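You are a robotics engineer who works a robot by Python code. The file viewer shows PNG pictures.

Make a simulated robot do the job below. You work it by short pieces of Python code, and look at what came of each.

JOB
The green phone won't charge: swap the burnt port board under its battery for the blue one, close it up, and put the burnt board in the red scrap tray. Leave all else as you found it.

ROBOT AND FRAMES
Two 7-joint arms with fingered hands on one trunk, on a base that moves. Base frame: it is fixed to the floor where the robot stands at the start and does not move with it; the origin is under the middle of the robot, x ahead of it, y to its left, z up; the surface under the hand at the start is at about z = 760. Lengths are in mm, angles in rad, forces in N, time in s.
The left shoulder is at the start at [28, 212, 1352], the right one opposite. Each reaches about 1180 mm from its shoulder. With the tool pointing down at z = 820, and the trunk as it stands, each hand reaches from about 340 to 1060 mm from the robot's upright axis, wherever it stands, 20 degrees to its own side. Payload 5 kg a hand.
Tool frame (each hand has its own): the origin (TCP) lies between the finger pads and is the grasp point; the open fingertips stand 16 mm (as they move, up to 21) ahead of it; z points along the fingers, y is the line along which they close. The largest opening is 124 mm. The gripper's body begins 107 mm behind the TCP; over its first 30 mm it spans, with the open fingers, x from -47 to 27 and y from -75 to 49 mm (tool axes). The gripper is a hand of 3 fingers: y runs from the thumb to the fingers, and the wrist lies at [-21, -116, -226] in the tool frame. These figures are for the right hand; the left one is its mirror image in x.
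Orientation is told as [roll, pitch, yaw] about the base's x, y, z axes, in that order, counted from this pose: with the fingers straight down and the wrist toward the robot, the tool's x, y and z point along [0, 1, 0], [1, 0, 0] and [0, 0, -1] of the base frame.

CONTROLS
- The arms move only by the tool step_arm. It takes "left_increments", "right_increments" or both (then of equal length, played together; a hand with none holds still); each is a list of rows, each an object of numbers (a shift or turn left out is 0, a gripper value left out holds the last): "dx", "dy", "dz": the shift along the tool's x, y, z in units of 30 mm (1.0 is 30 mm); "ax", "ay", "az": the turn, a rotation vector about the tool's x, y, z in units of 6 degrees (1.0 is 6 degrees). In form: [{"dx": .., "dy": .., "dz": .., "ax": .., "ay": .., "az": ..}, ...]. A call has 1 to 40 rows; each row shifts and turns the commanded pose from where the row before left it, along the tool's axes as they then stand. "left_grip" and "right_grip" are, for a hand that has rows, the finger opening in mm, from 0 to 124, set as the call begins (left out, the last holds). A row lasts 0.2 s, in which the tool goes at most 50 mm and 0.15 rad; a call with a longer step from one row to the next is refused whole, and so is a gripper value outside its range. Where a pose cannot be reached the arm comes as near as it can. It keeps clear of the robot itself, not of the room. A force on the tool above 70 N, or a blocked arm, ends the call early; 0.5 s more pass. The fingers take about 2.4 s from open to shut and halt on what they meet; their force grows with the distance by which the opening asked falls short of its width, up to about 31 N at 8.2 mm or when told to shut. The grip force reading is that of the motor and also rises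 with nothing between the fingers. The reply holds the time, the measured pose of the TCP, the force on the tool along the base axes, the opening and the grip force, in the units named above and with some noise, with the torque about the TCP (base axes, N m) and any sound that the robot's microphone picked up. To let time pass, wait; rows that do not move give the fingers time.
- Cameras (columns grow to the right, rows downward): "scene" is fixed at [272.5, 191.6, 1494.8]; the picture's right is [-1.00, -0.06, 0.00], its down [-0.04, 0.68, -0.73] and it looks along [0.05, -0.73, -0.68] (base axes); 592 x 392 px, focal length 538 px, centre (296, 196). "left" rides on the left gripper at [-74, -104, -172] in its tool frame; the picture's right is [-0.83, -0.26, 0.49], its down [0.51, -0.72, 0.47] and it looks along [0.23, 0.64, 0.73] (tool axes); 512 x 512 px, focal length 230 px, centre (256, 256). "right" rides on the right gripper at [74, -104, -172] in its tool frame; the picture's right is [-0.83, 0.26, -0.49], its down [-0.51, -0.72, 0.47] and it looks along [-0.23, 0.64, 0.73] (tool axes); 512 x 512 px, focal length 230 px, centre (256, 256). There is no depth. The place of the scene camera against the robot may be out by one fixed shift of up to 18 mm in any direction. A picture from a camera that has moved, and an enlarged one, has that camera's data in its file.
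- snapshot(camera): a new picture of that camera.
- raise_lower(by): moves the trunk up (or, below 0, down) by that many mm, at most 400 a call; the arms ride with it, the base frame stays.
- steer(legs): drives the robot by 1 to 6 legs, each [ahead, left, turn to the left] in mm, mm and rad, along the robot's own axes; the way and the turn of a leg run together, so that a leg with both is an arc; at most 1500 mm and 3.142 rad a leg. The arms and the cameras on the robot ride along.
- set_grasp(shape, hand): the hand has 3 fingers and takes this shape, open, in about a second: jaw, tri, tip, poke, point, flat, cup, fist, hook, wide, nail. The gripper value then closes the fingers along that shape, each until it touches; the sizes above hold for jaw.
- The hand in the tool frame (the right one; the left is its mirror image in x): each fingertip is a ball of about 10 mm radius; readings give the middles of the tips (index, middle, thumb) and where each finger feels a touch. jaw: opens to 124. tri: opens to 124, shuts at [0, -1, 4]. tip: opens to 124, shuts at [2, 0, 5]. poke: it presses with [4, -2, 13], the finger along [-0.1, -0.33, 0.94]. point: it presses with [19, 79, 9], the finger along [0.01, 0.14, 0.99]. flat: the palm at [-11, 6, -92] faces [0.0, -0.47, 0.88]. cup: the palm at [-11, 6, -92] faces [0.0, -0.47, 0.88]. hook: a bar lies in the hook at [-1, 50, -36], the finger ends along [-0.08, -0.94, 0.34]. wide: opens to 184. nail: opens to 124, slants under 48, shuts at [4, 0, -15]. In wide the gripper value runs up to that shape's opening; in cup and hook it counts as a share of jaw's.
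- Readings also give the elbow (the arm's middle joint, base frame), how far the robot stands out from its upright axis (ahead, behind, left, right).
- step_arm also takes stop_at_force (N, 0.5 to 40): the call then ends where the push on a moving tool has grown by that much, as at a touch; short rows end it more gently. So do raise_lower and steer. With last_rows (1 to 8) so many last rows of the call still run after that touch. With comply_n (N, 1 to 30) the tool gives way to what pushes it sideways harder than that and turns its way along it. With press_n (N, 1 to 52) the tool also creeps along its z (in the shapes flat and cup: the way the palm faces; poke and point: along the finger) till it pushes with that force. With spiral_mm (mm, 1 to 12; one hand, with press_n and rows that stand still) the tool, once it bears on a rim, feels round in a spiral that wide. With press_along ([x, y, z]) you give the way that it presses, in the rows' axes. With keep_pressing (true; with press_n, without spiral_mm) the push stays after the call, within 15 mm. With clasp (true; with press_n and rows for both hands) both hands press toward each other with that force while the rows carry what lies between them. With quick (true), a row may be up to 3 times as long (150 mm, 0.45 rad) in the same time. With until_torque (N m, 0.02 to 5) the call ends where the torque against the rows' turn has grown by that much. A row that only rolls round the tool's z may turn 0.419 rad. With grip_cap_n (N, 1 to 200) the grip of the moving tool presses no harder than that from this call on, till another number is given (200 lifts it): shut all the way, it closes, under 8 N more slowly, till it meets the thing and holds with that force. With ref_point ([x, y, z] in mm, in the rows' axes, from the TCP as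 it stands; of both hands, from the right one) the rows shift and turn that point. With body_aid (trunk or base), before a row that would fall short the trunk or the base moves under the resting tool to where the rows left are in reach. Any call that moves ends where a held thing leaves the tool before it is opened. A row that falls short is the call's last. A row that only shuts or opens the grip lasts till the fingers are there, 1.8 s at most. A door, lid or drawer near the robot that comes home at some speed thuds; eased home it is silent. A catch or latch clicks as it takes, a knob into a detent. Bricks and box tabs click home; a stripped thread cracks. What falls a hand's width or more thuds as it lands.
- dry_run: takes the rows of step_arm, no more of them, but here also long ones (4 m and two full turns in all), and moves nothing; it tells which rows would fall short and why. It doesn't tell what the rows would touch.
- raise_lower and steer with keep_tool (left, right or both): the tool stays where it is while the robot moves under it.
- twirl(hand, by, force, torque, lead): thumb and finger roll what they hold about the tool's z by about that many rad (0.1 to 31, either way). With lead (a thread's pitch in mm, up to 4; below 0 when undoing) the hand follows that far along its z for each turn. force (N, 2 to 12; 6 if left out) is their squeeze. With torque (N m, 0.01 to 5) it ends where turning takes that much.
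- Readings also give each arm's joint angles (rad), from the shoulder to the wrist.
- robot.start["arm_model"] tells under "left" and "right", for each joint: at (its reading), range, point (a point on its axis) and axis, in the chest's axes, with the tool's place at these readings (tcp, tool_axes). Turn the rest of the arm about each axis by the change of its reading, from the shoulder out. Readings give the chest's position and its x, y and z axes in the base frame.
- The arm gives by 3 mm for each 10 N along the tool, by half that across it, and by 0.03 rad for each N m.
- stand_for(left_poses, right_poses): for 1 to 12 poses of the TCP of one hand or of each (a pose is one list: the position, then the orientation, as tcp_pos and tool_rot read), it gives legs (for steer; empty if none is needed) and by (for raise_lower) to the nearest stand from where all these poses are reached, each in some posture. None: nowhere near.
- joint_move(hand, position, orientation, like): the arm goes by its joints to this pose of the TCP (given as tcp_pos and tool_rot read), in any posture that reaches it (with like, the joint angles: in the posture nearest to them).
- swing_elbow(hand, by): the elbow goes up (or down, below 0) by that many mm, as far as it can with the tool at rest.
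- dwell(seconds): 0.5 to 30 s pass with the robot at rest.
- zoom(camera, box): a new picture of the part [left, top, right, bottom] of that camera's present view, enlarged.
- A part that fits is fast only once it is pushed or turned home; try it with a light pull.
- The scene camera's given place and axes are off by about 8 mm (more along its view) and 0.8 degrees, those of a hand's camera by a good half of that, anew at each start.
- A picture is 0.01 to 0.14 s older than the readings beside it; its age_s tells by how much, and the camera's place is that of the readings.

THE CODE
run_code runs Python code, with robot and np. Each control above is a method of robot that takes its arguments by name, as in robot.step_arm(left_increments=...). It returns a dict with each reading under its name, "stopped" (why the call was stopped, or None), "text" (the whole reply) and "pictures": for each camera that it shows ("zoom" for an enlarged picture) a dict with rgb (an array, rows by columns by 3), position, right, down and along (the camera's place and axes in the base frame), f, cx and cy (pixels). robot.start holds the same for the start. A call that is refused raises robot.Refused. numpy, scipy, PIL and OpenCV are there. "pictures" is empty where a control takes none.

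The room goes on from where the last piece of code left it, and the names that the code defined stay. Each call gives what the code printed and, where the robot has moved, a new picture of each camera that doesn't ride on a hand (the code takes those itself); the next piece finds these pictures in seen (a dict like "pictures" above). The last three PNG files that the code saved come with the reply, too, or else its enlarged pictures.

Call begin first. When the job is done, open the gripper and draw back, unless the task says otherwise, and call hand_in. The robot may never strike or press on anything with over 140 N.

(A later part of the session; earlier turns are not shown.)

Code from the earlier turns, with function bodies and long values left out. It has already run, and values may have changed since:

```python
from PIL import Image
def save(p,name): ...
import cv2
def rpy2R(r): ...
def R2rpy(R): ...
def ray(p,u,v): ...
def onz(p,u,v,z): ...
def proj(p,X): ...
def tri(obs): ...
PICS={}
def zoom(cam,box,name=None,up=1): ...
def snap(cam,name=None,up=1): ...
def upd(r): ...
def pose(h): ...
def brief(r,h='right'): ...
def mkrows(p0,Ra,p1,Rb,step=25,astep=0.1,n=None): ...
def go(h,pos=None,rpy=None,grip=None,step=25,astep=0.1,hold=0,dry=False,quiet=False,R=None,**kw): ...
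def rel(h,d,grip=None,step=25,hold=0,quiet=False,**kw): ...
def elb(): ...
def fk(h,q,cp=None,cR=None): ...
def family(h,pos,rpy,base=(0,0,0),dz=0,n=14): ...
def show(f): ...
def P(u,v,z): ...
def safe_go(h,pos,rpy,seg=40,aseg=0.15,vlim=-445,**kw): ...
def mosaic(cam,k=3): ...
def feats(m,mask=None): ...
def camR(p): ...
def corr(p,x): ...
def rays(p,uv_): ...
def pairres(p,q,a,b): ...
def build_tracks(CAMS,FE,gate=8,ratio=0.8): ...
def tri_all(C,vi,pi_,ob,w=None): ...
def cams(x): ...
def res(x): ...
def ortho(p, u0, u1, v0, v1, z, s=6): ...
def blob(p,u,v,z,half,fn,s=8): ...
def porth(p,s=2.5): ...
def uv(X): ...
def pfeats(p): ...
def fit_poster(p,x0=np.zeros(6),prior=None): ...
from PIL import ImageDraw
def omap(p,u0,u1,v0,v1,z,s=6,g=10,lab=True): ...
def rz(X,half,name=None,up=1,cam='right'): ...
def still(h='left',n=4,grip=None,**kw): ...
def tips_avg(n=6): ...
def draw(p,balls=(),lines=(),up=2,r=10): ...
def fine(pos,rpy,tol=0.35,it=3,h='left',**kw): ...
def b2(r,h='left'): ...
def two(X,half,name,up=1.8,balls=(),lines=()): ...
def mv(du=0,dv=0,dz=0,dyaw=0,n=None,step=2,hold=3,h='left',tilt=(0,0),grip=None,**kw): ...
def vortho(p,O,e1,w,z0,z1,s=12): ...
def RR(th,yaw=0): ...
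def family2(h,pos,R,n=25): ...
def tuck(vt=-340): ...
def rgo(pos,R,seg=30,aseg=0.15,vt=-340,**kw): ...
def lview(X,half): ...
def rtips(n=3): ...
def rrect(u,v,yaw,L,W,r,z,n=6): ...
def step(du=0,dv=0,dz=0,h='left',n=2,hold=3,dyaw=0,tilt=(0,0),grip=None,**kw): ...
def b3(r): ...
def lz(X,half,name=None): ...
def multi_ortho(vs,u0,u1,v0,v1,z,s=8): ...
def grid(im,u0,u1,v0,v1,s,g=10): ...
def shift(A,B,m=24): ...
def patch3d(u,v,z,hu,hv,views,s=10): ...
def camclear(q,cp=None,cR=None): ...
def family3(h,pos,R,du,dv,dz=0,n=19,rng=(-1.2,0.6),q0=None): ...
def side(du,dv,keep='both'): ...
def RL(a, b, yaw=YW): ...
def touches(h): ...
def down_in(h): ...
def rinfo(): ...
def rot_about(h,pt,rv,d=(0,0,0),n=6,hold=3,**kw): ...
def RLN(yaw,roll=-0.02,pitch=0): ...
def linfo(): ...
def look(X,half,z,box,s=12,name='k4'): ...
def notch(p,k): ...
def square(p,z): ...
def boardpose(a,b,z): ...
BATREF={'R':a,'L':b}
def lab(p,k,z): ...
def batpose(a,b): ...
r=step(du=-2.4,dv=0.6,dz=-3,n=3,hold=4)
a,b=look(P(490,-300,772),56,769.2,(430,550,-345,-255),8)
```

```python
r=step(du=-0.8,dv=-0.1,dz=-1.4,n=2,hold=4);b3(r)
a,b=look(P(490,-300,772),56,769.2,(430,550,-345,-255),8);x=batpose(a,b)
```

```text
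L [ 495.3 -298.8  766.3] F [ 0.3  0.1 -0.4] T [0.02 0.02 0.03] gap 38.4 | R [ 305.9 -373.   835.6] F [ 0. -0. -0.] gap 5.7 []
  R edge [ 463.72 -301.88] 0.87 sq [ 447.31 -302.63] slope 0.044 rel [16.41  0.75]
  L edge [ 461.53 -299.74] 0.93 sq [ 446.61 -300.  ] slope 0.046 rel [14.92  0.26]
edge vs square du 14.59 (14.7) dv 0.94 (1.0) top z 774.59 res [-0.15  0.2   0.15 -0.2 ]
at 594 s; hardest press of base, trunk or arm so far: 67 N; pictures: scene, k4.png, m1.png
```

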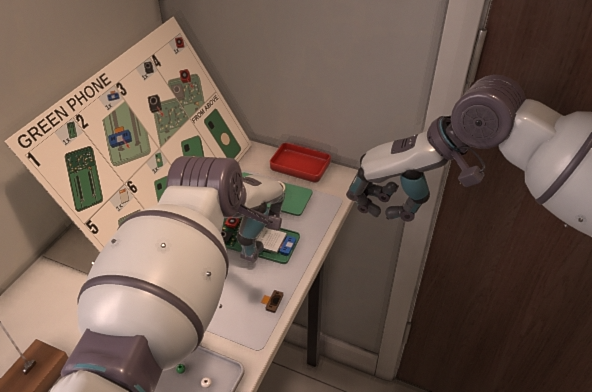

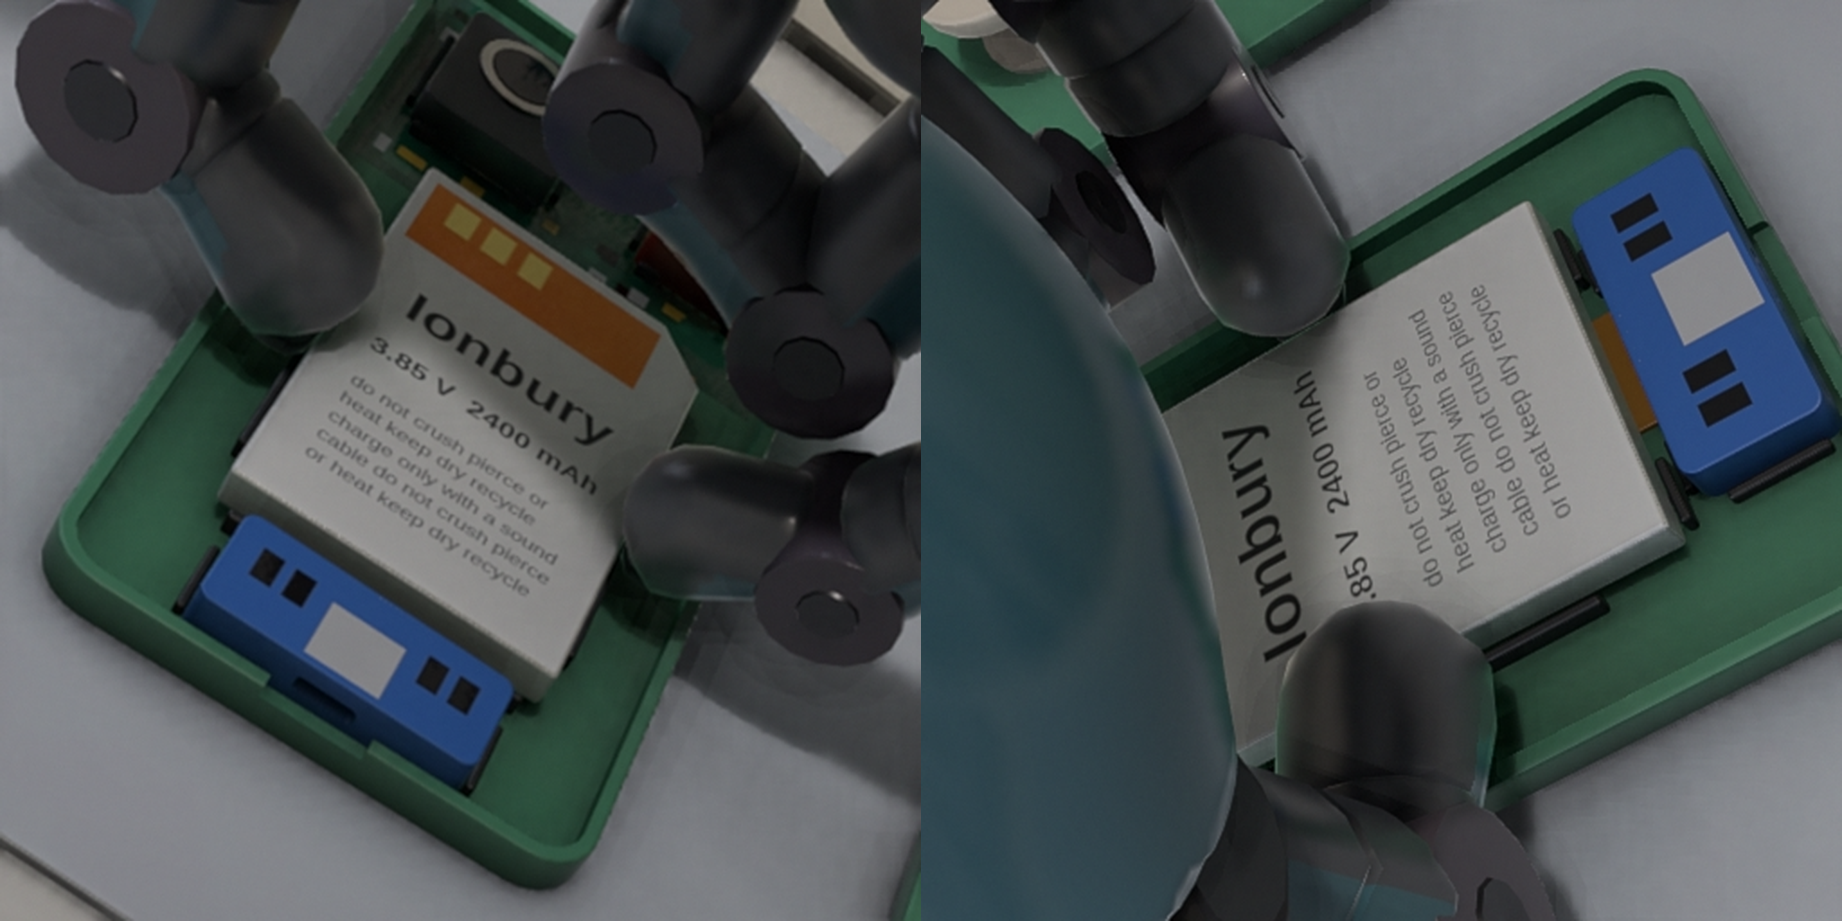

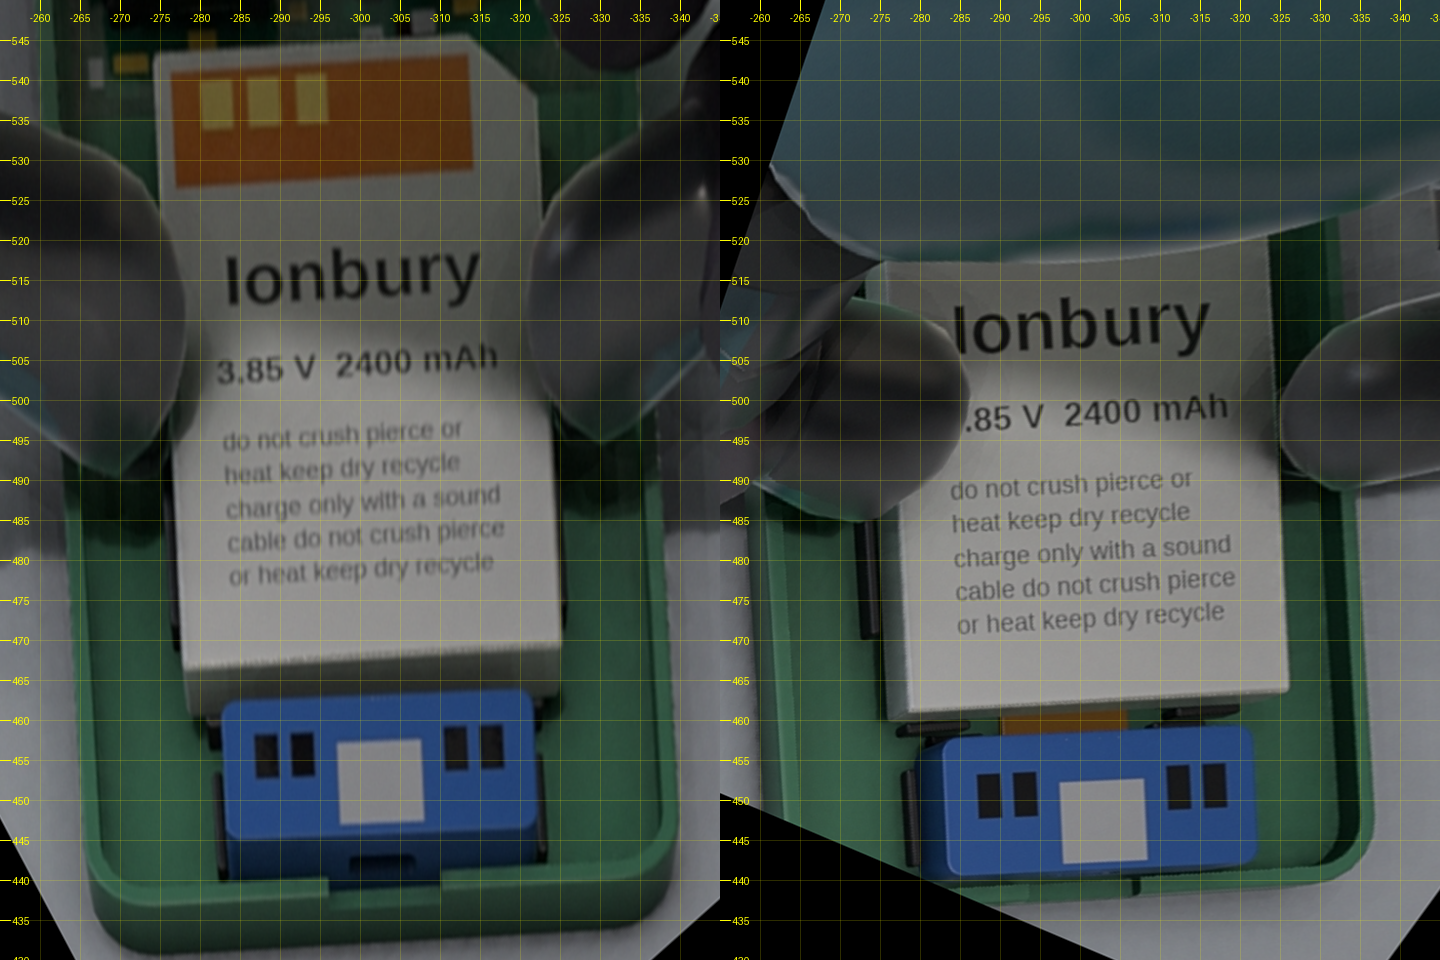

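```python
r=step(dz=-1.6,n=4,hold=3);b3(r)
a,b=look(P(490,-300,772),56,769.2,(430,550,-345,-255),8);x=batpose(a,b);linfo()
```

```text
L [ 496.  -299.3  766. ] F [ 0.4  0.1 -0.5] T [0.02 0.01 0.05] gap 38.4 | R [ 306.  -373.1  835.6] F [-0.1 -0.2  0.1] gap 5.7 []
  R edge [ 461.91 -301.68] 0.91 sq [ 446.28 -302.16] slope 0.036 rel [15.63  0.48]
  L edge [ 460.57 -299.77] 0.93 sq [ 445.64 -300.22] slope 0.039 rel [14.93  0.45]
edge vs square du 14.86 (14.7) dv 0.63 (1.0) top z 773.44 res [-0.12  0.16  0.12 -0.16]
left touch [array([ 499.5, -322.1,  772.2]), None, array([ 497.4, -276.3,  771.1])]
   tips [array([ 493.9, -328.5,  780.8]), array([ 491.3, -267.5,  781.2])] gf 6.1
at 595 s; hardest press of base, trunk or arm so far: 67 N; pictures: scene, k4.png, m1.png
```

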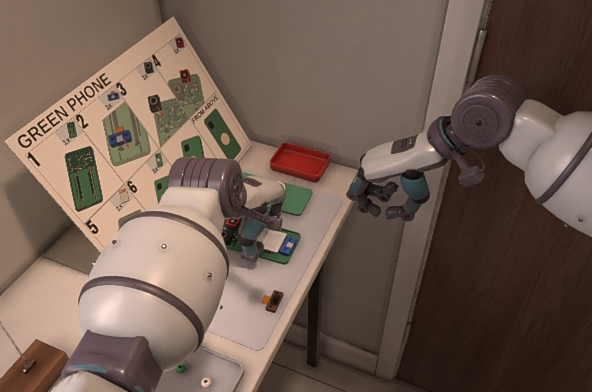

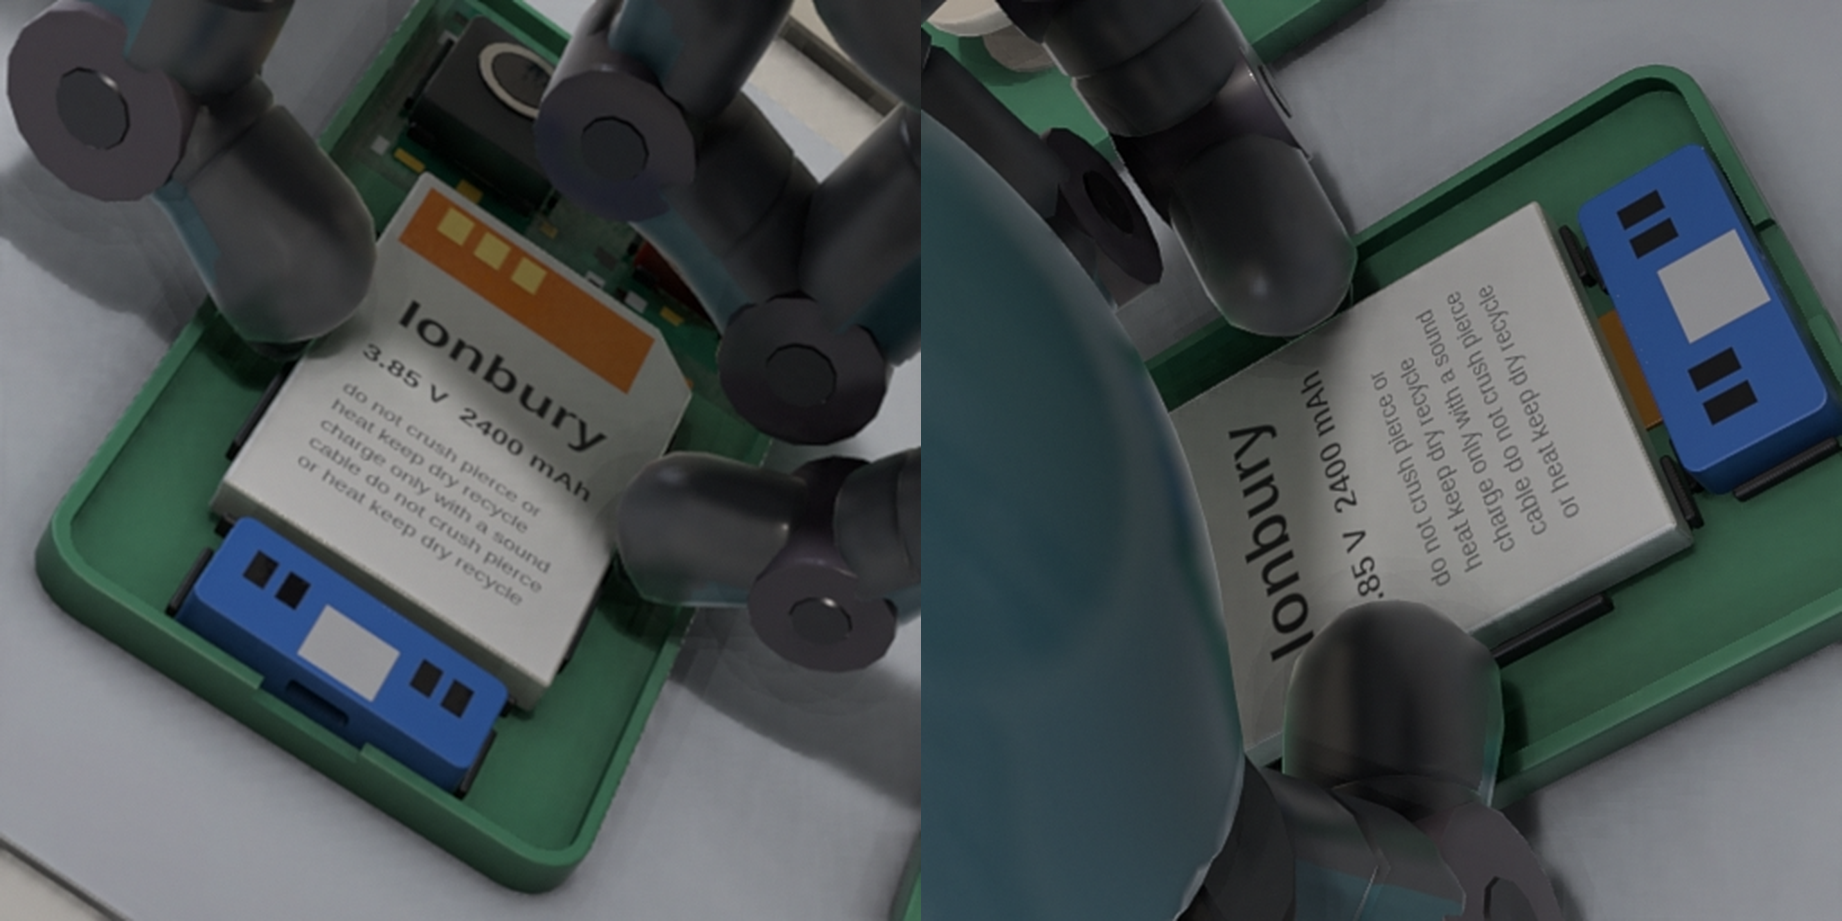

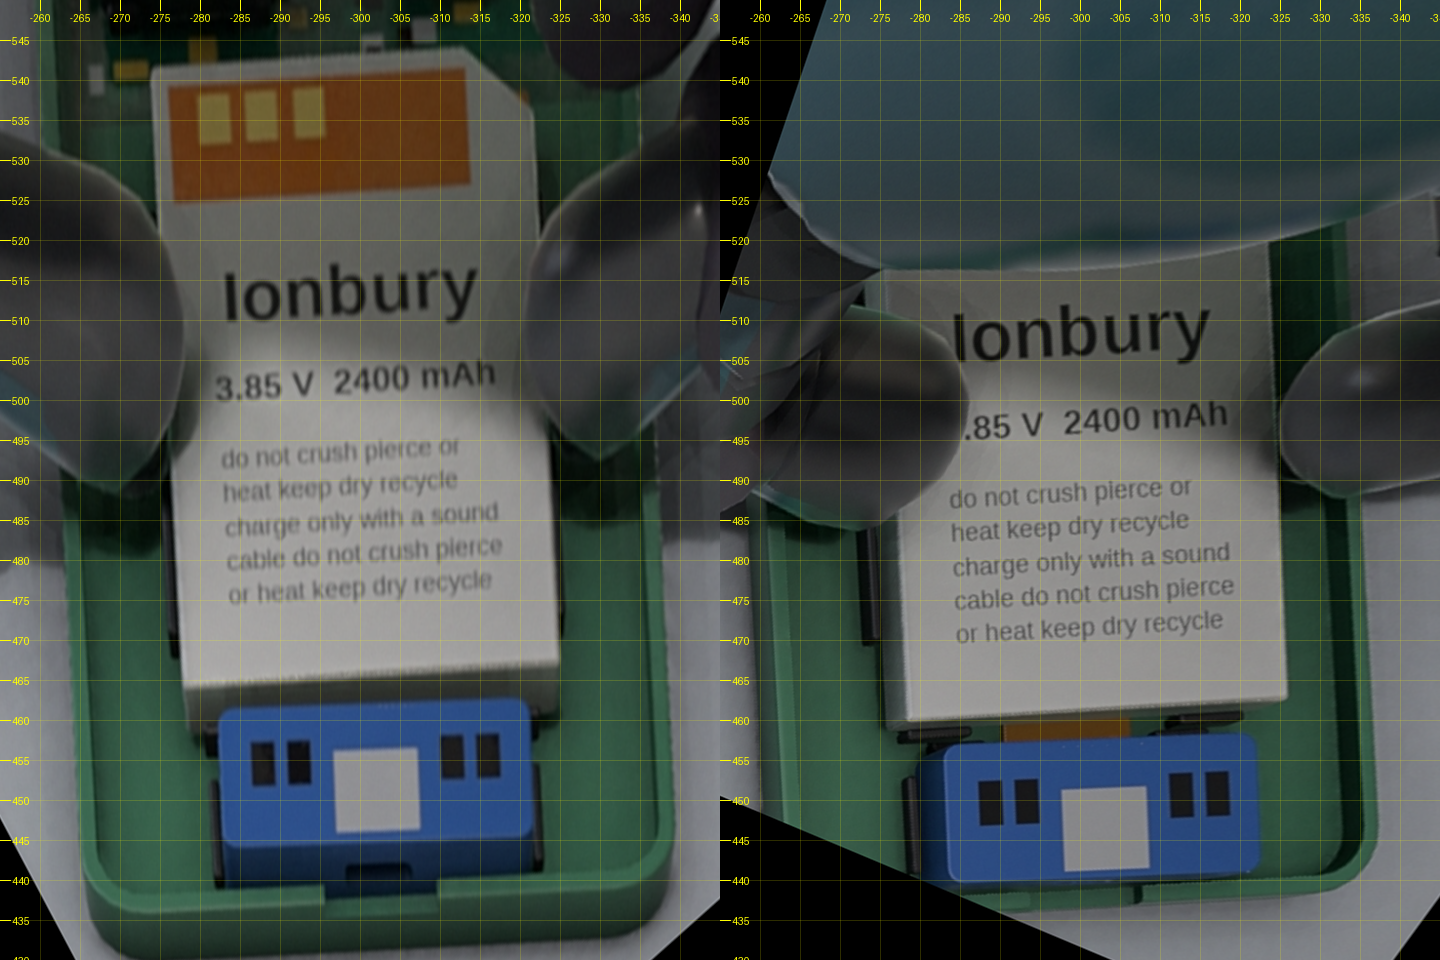

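```python
r=still('left',10,press_n=2,press_along=down_in('left'));b3(r)
a,b=look(P(490,-300,772),56,769.2,(430,550,-345,-255),8);x=batpose(a,b);linfo()
```

```text
L [ 494.3 -299.8  765.6] F [0.4 0.1 1.6] T [0.03 0.   0.02] gap 38.6 | R [ 305.8 -373.   835.9] F [ 0.1 -0.   0.1] gap 5.7 []
  R edge [ 461.91 -301.72] 0.9 sq [ 446.1  -302.13] slope 0.036 rel [15.81  0.41]
  L edge [ 459.91 -299.76] 0.92 sq [ 444.99 -300.05] slope 0.042 rel [14.92  0.29]
edge vs square du 14.81 (14.7) dv 0.58 (1.0) top z 773.23 res [-0.14  0.18  0.14 -0.18]
left touch [array([ 497.7, -323. ,  771.9]), None, array([ 494.6, -276.1,  771.2])]
   tips [array([ 492. , -328.9,  780.4]), array([ 489.6, -268. ,  780.8])] gf 6.2
at 598 s; hardest press of base, trunk or arm so far: 67 N; pictures: scene, k4.png, m1.png
```

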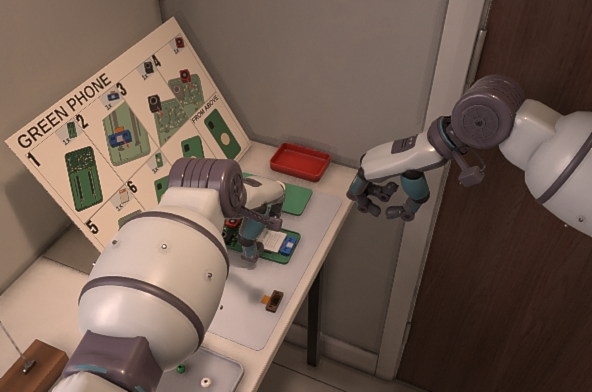

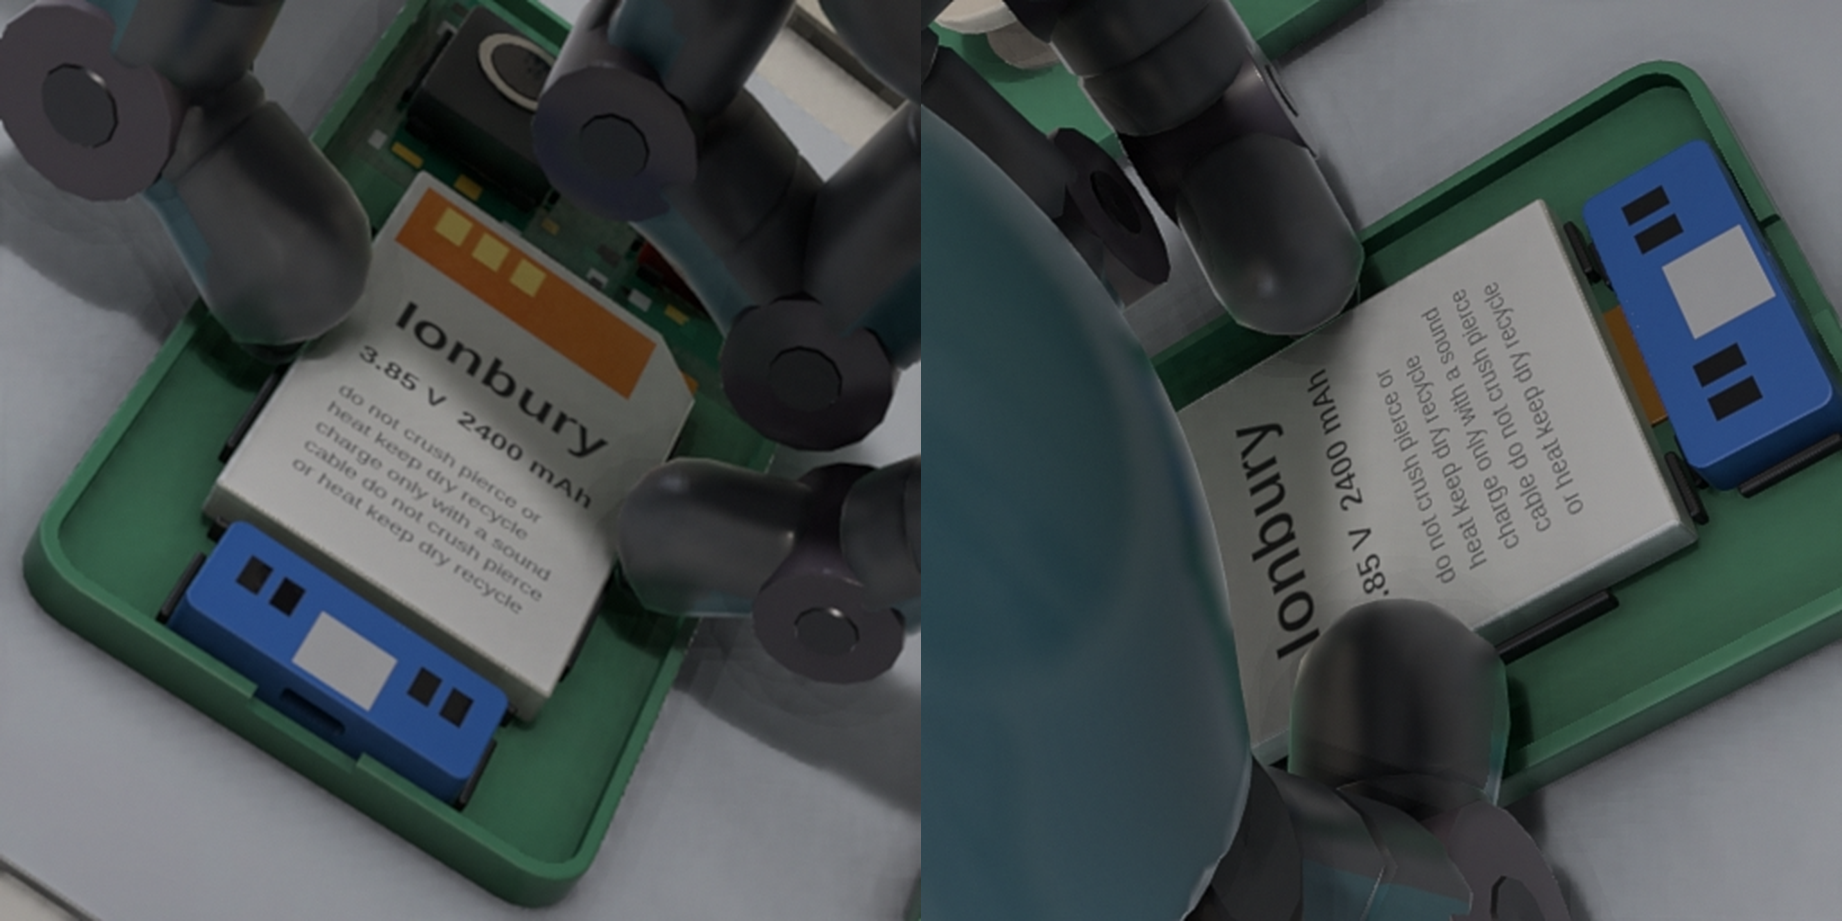

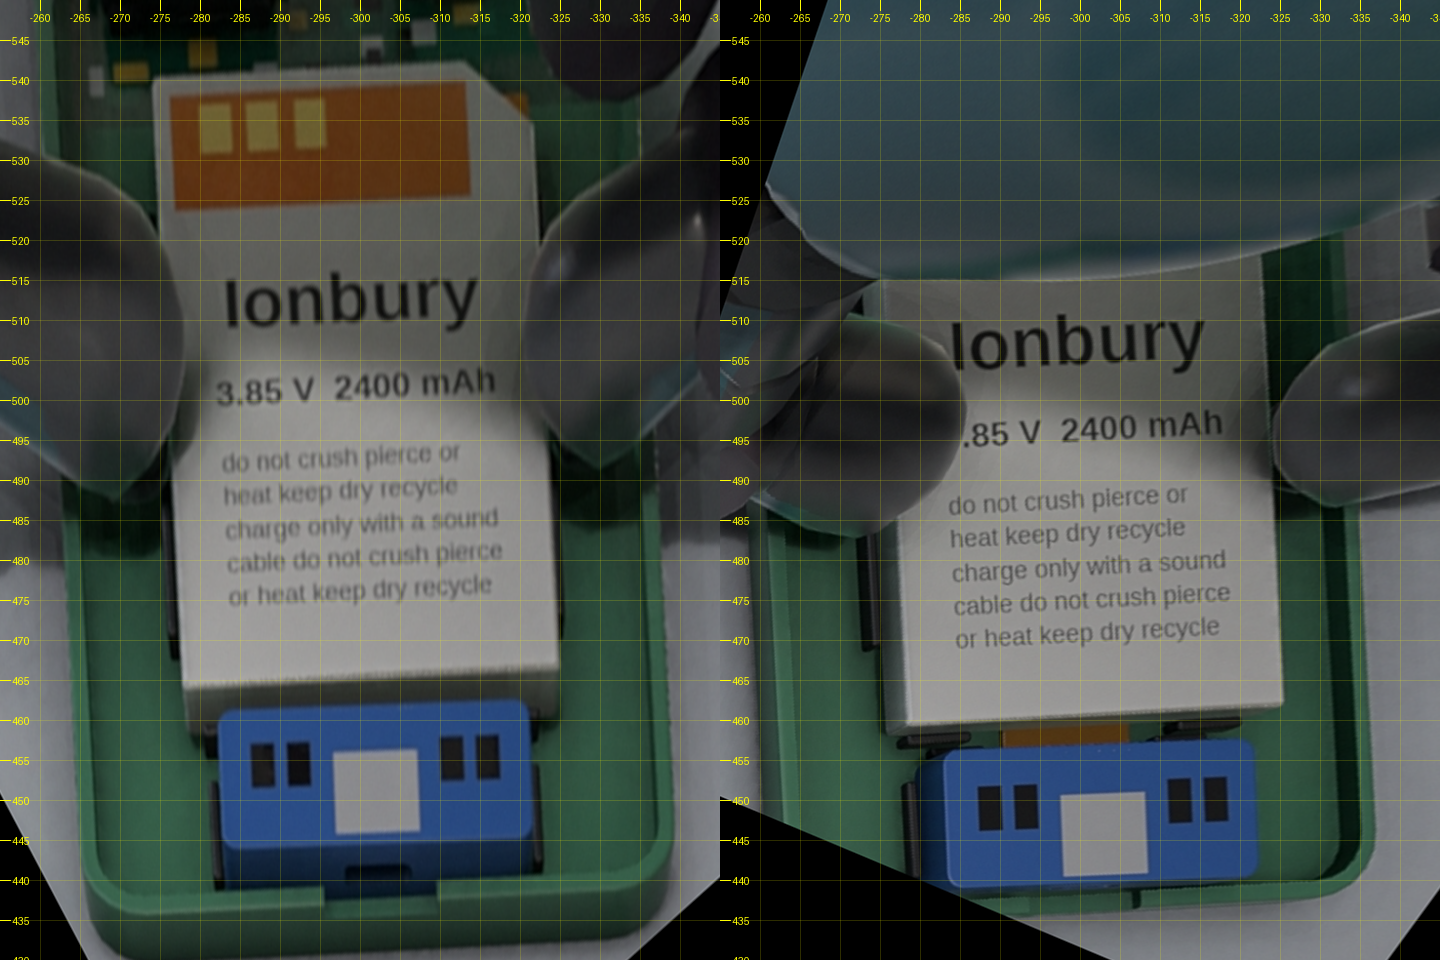

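```python
r=still('left',8,press_n=4,press_along=down_in('left'));b3(r)
a,b=look(P(490,-300,772),56,769.2,(430,550,-345,-255),8);x=batpose(a,b);linfo()
r=still('left',5,grip=43);b3(r);linfo()
r=step(dz=10,n=4,hold=1);b3(r)
r=step(dz=25,n=3,hold=3);b3(r)
a,b=look(P(490,-300,772),56,769.2,(430,550,-345,-255),8)
```

```text
L [ 494.5 -298.7  764.7] F [0.4 0.1 2.8] T [ 0.   -0.01  0.02] gap 39.0 | R [ 305.8 -373.   835.6] F [-0.1 -0.   0.1] gap 5.7 []
  R edge [ 462.8  -301.67] 0.87 sq [ 445.96 -302.14] slope 0.035 rel [16.84  0.46]
  L edge [ 459.74 -301.87] 0.93 sq [ 444.37 -301.64] slope 0.04 rel [15.36 -0.23]
edge vs square du 14.94 (14.7) dv 0.59 (1.0) top z 773.10 res [-0.11  0.14  0.11 -0.14]
left touch [array([ 496.9, -321.6,  772.3]), None, array([ 495.8, -275.4,  770.4])]
   tips [array([ 491.8, -327. ,  781.1]), array([ 489.8, -266.9,  779.9])] gf 6.0
L [ 493.5 -298.1  763.1] F [ 0.1 -0.1  2.2] T [ 0.08 -0.01  0.03] gap 43.5 | R [ 305.9 -373.1  835.9] F [0.1 0.2 0.2] gap 5.7 []
left touch [None, None, array([ 492.9, -269.5,  768.4])]
   tips [array([ 491.3, -328.3,  778.9]), array([ 488.6, -265.9,  779.3])] gf 0.1
L [ 494.3 -297.4  773.7] F [ 0.3  0.6 -0.1] T [-0.02  0.02  0.  ] gap 43.0 | R [ 305.9 -373.   835.8] F [-0.1 -0.5  0.1] gap 5.7 []
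L [ 493.5 -298.8  796.9] F [ 0.1 -0.2  0.1] T [-0.01 -0.03  0.02] gap 43.0 | R [ 306.  -373.1  835.7] F [-0.2  0.1 -0.1] gap 5.7 []
at 603 s; hardest press of base, trunk or arm so far: 67 N; pictures: scene, k4.png, m1.png
```

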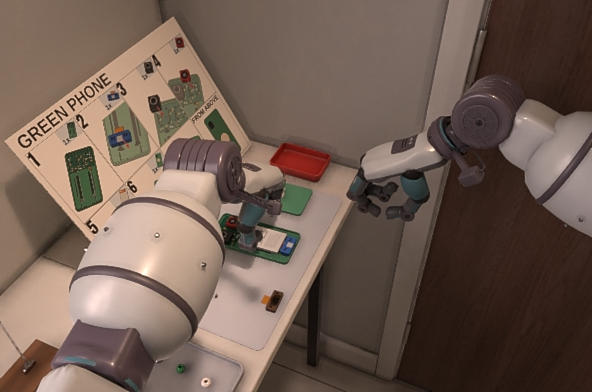

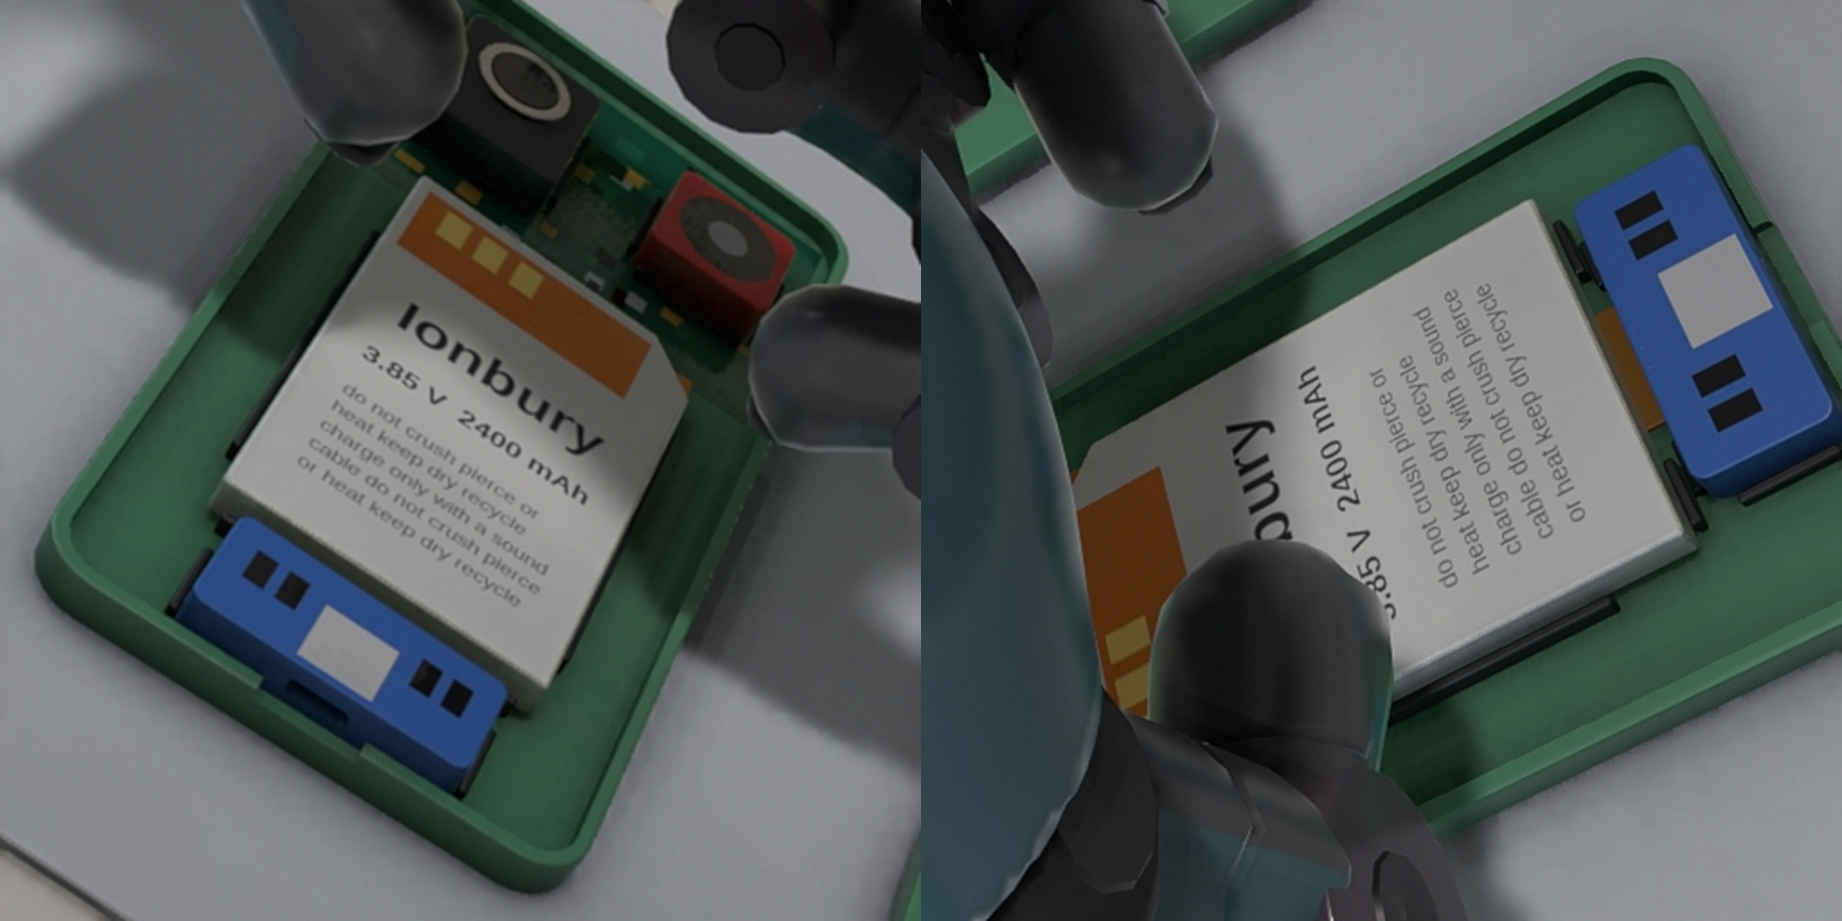

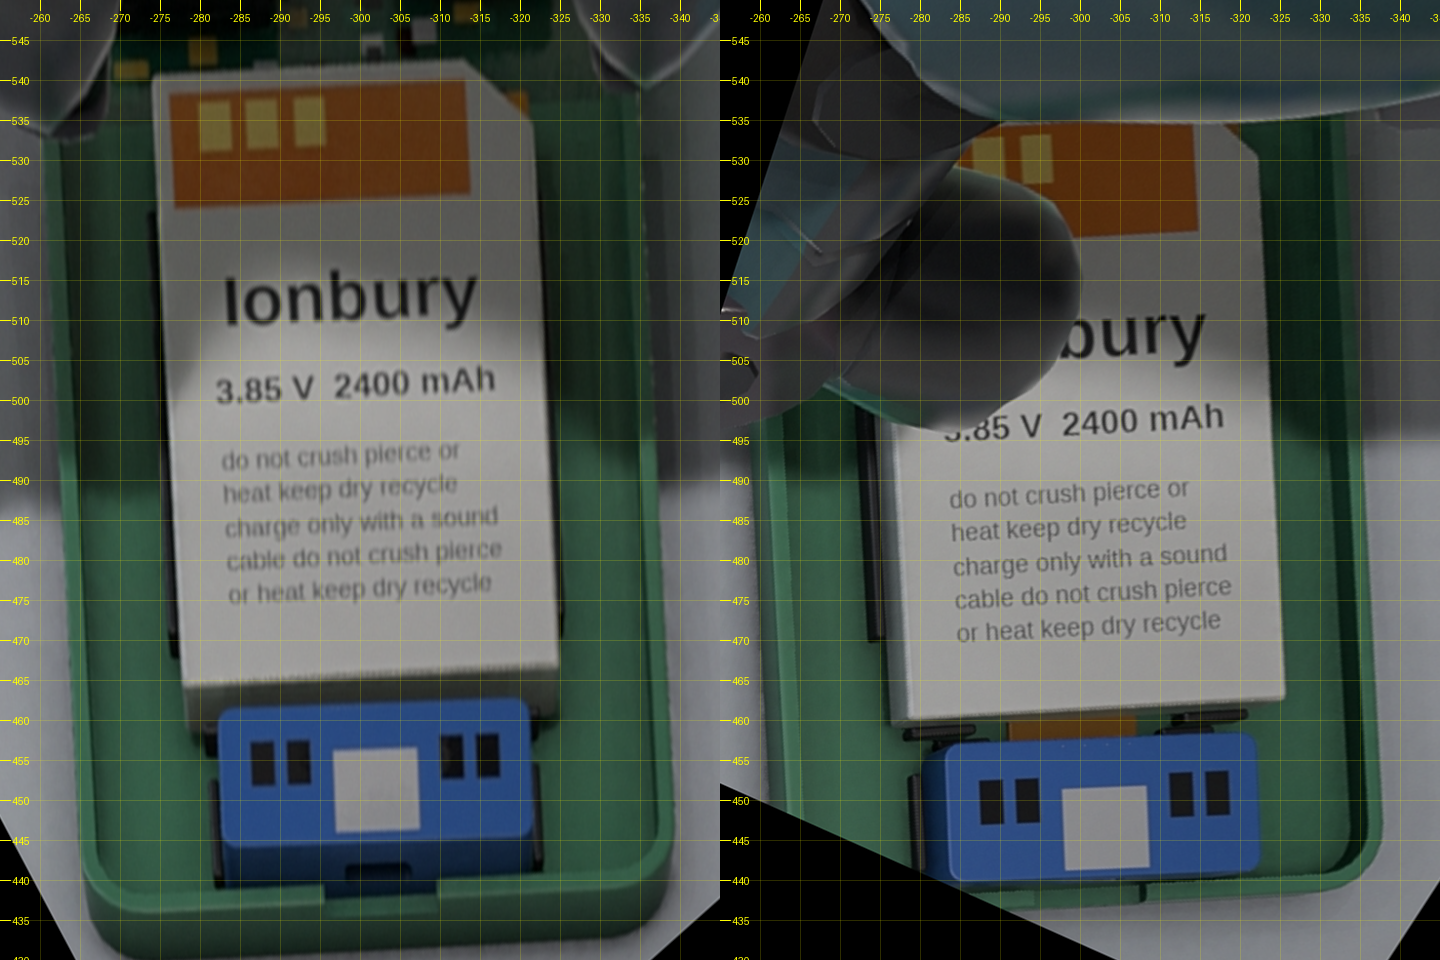

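```python
ims=[]
for k in ['z1','z2','z3','r1','l1','l2','r2','l3','k1R','k1L','k2R','k2L','r3']:
    im=Image.fromarray(np.asarray(PICS[k]['rgb']).astype('uint8')).resize((300,300));ImageDraw.Draw(im).text((5,5),k,fill=(255,255,0));ims.append(np.array(im))
ims+= [np.zeros_like(ims[0])]*2
Image.fromarray(np.vstack([np.hstack(ims[i*5:i*5+5]) for i in range(3)])).save('m0.png')
a,b=two(P(466,-282,769),20,'k5')
a2,b2=two(P(462,-318,769),20,'k6')
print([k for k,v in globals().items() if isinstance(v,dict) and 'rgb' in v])
```

```text
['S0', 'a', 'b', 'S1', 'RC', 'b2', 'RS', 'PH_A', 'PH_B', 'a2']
at 603 s; hardest press of base, trunk or arm so far: 67 N; pictures: m0.png, k5.png, k6.png
```

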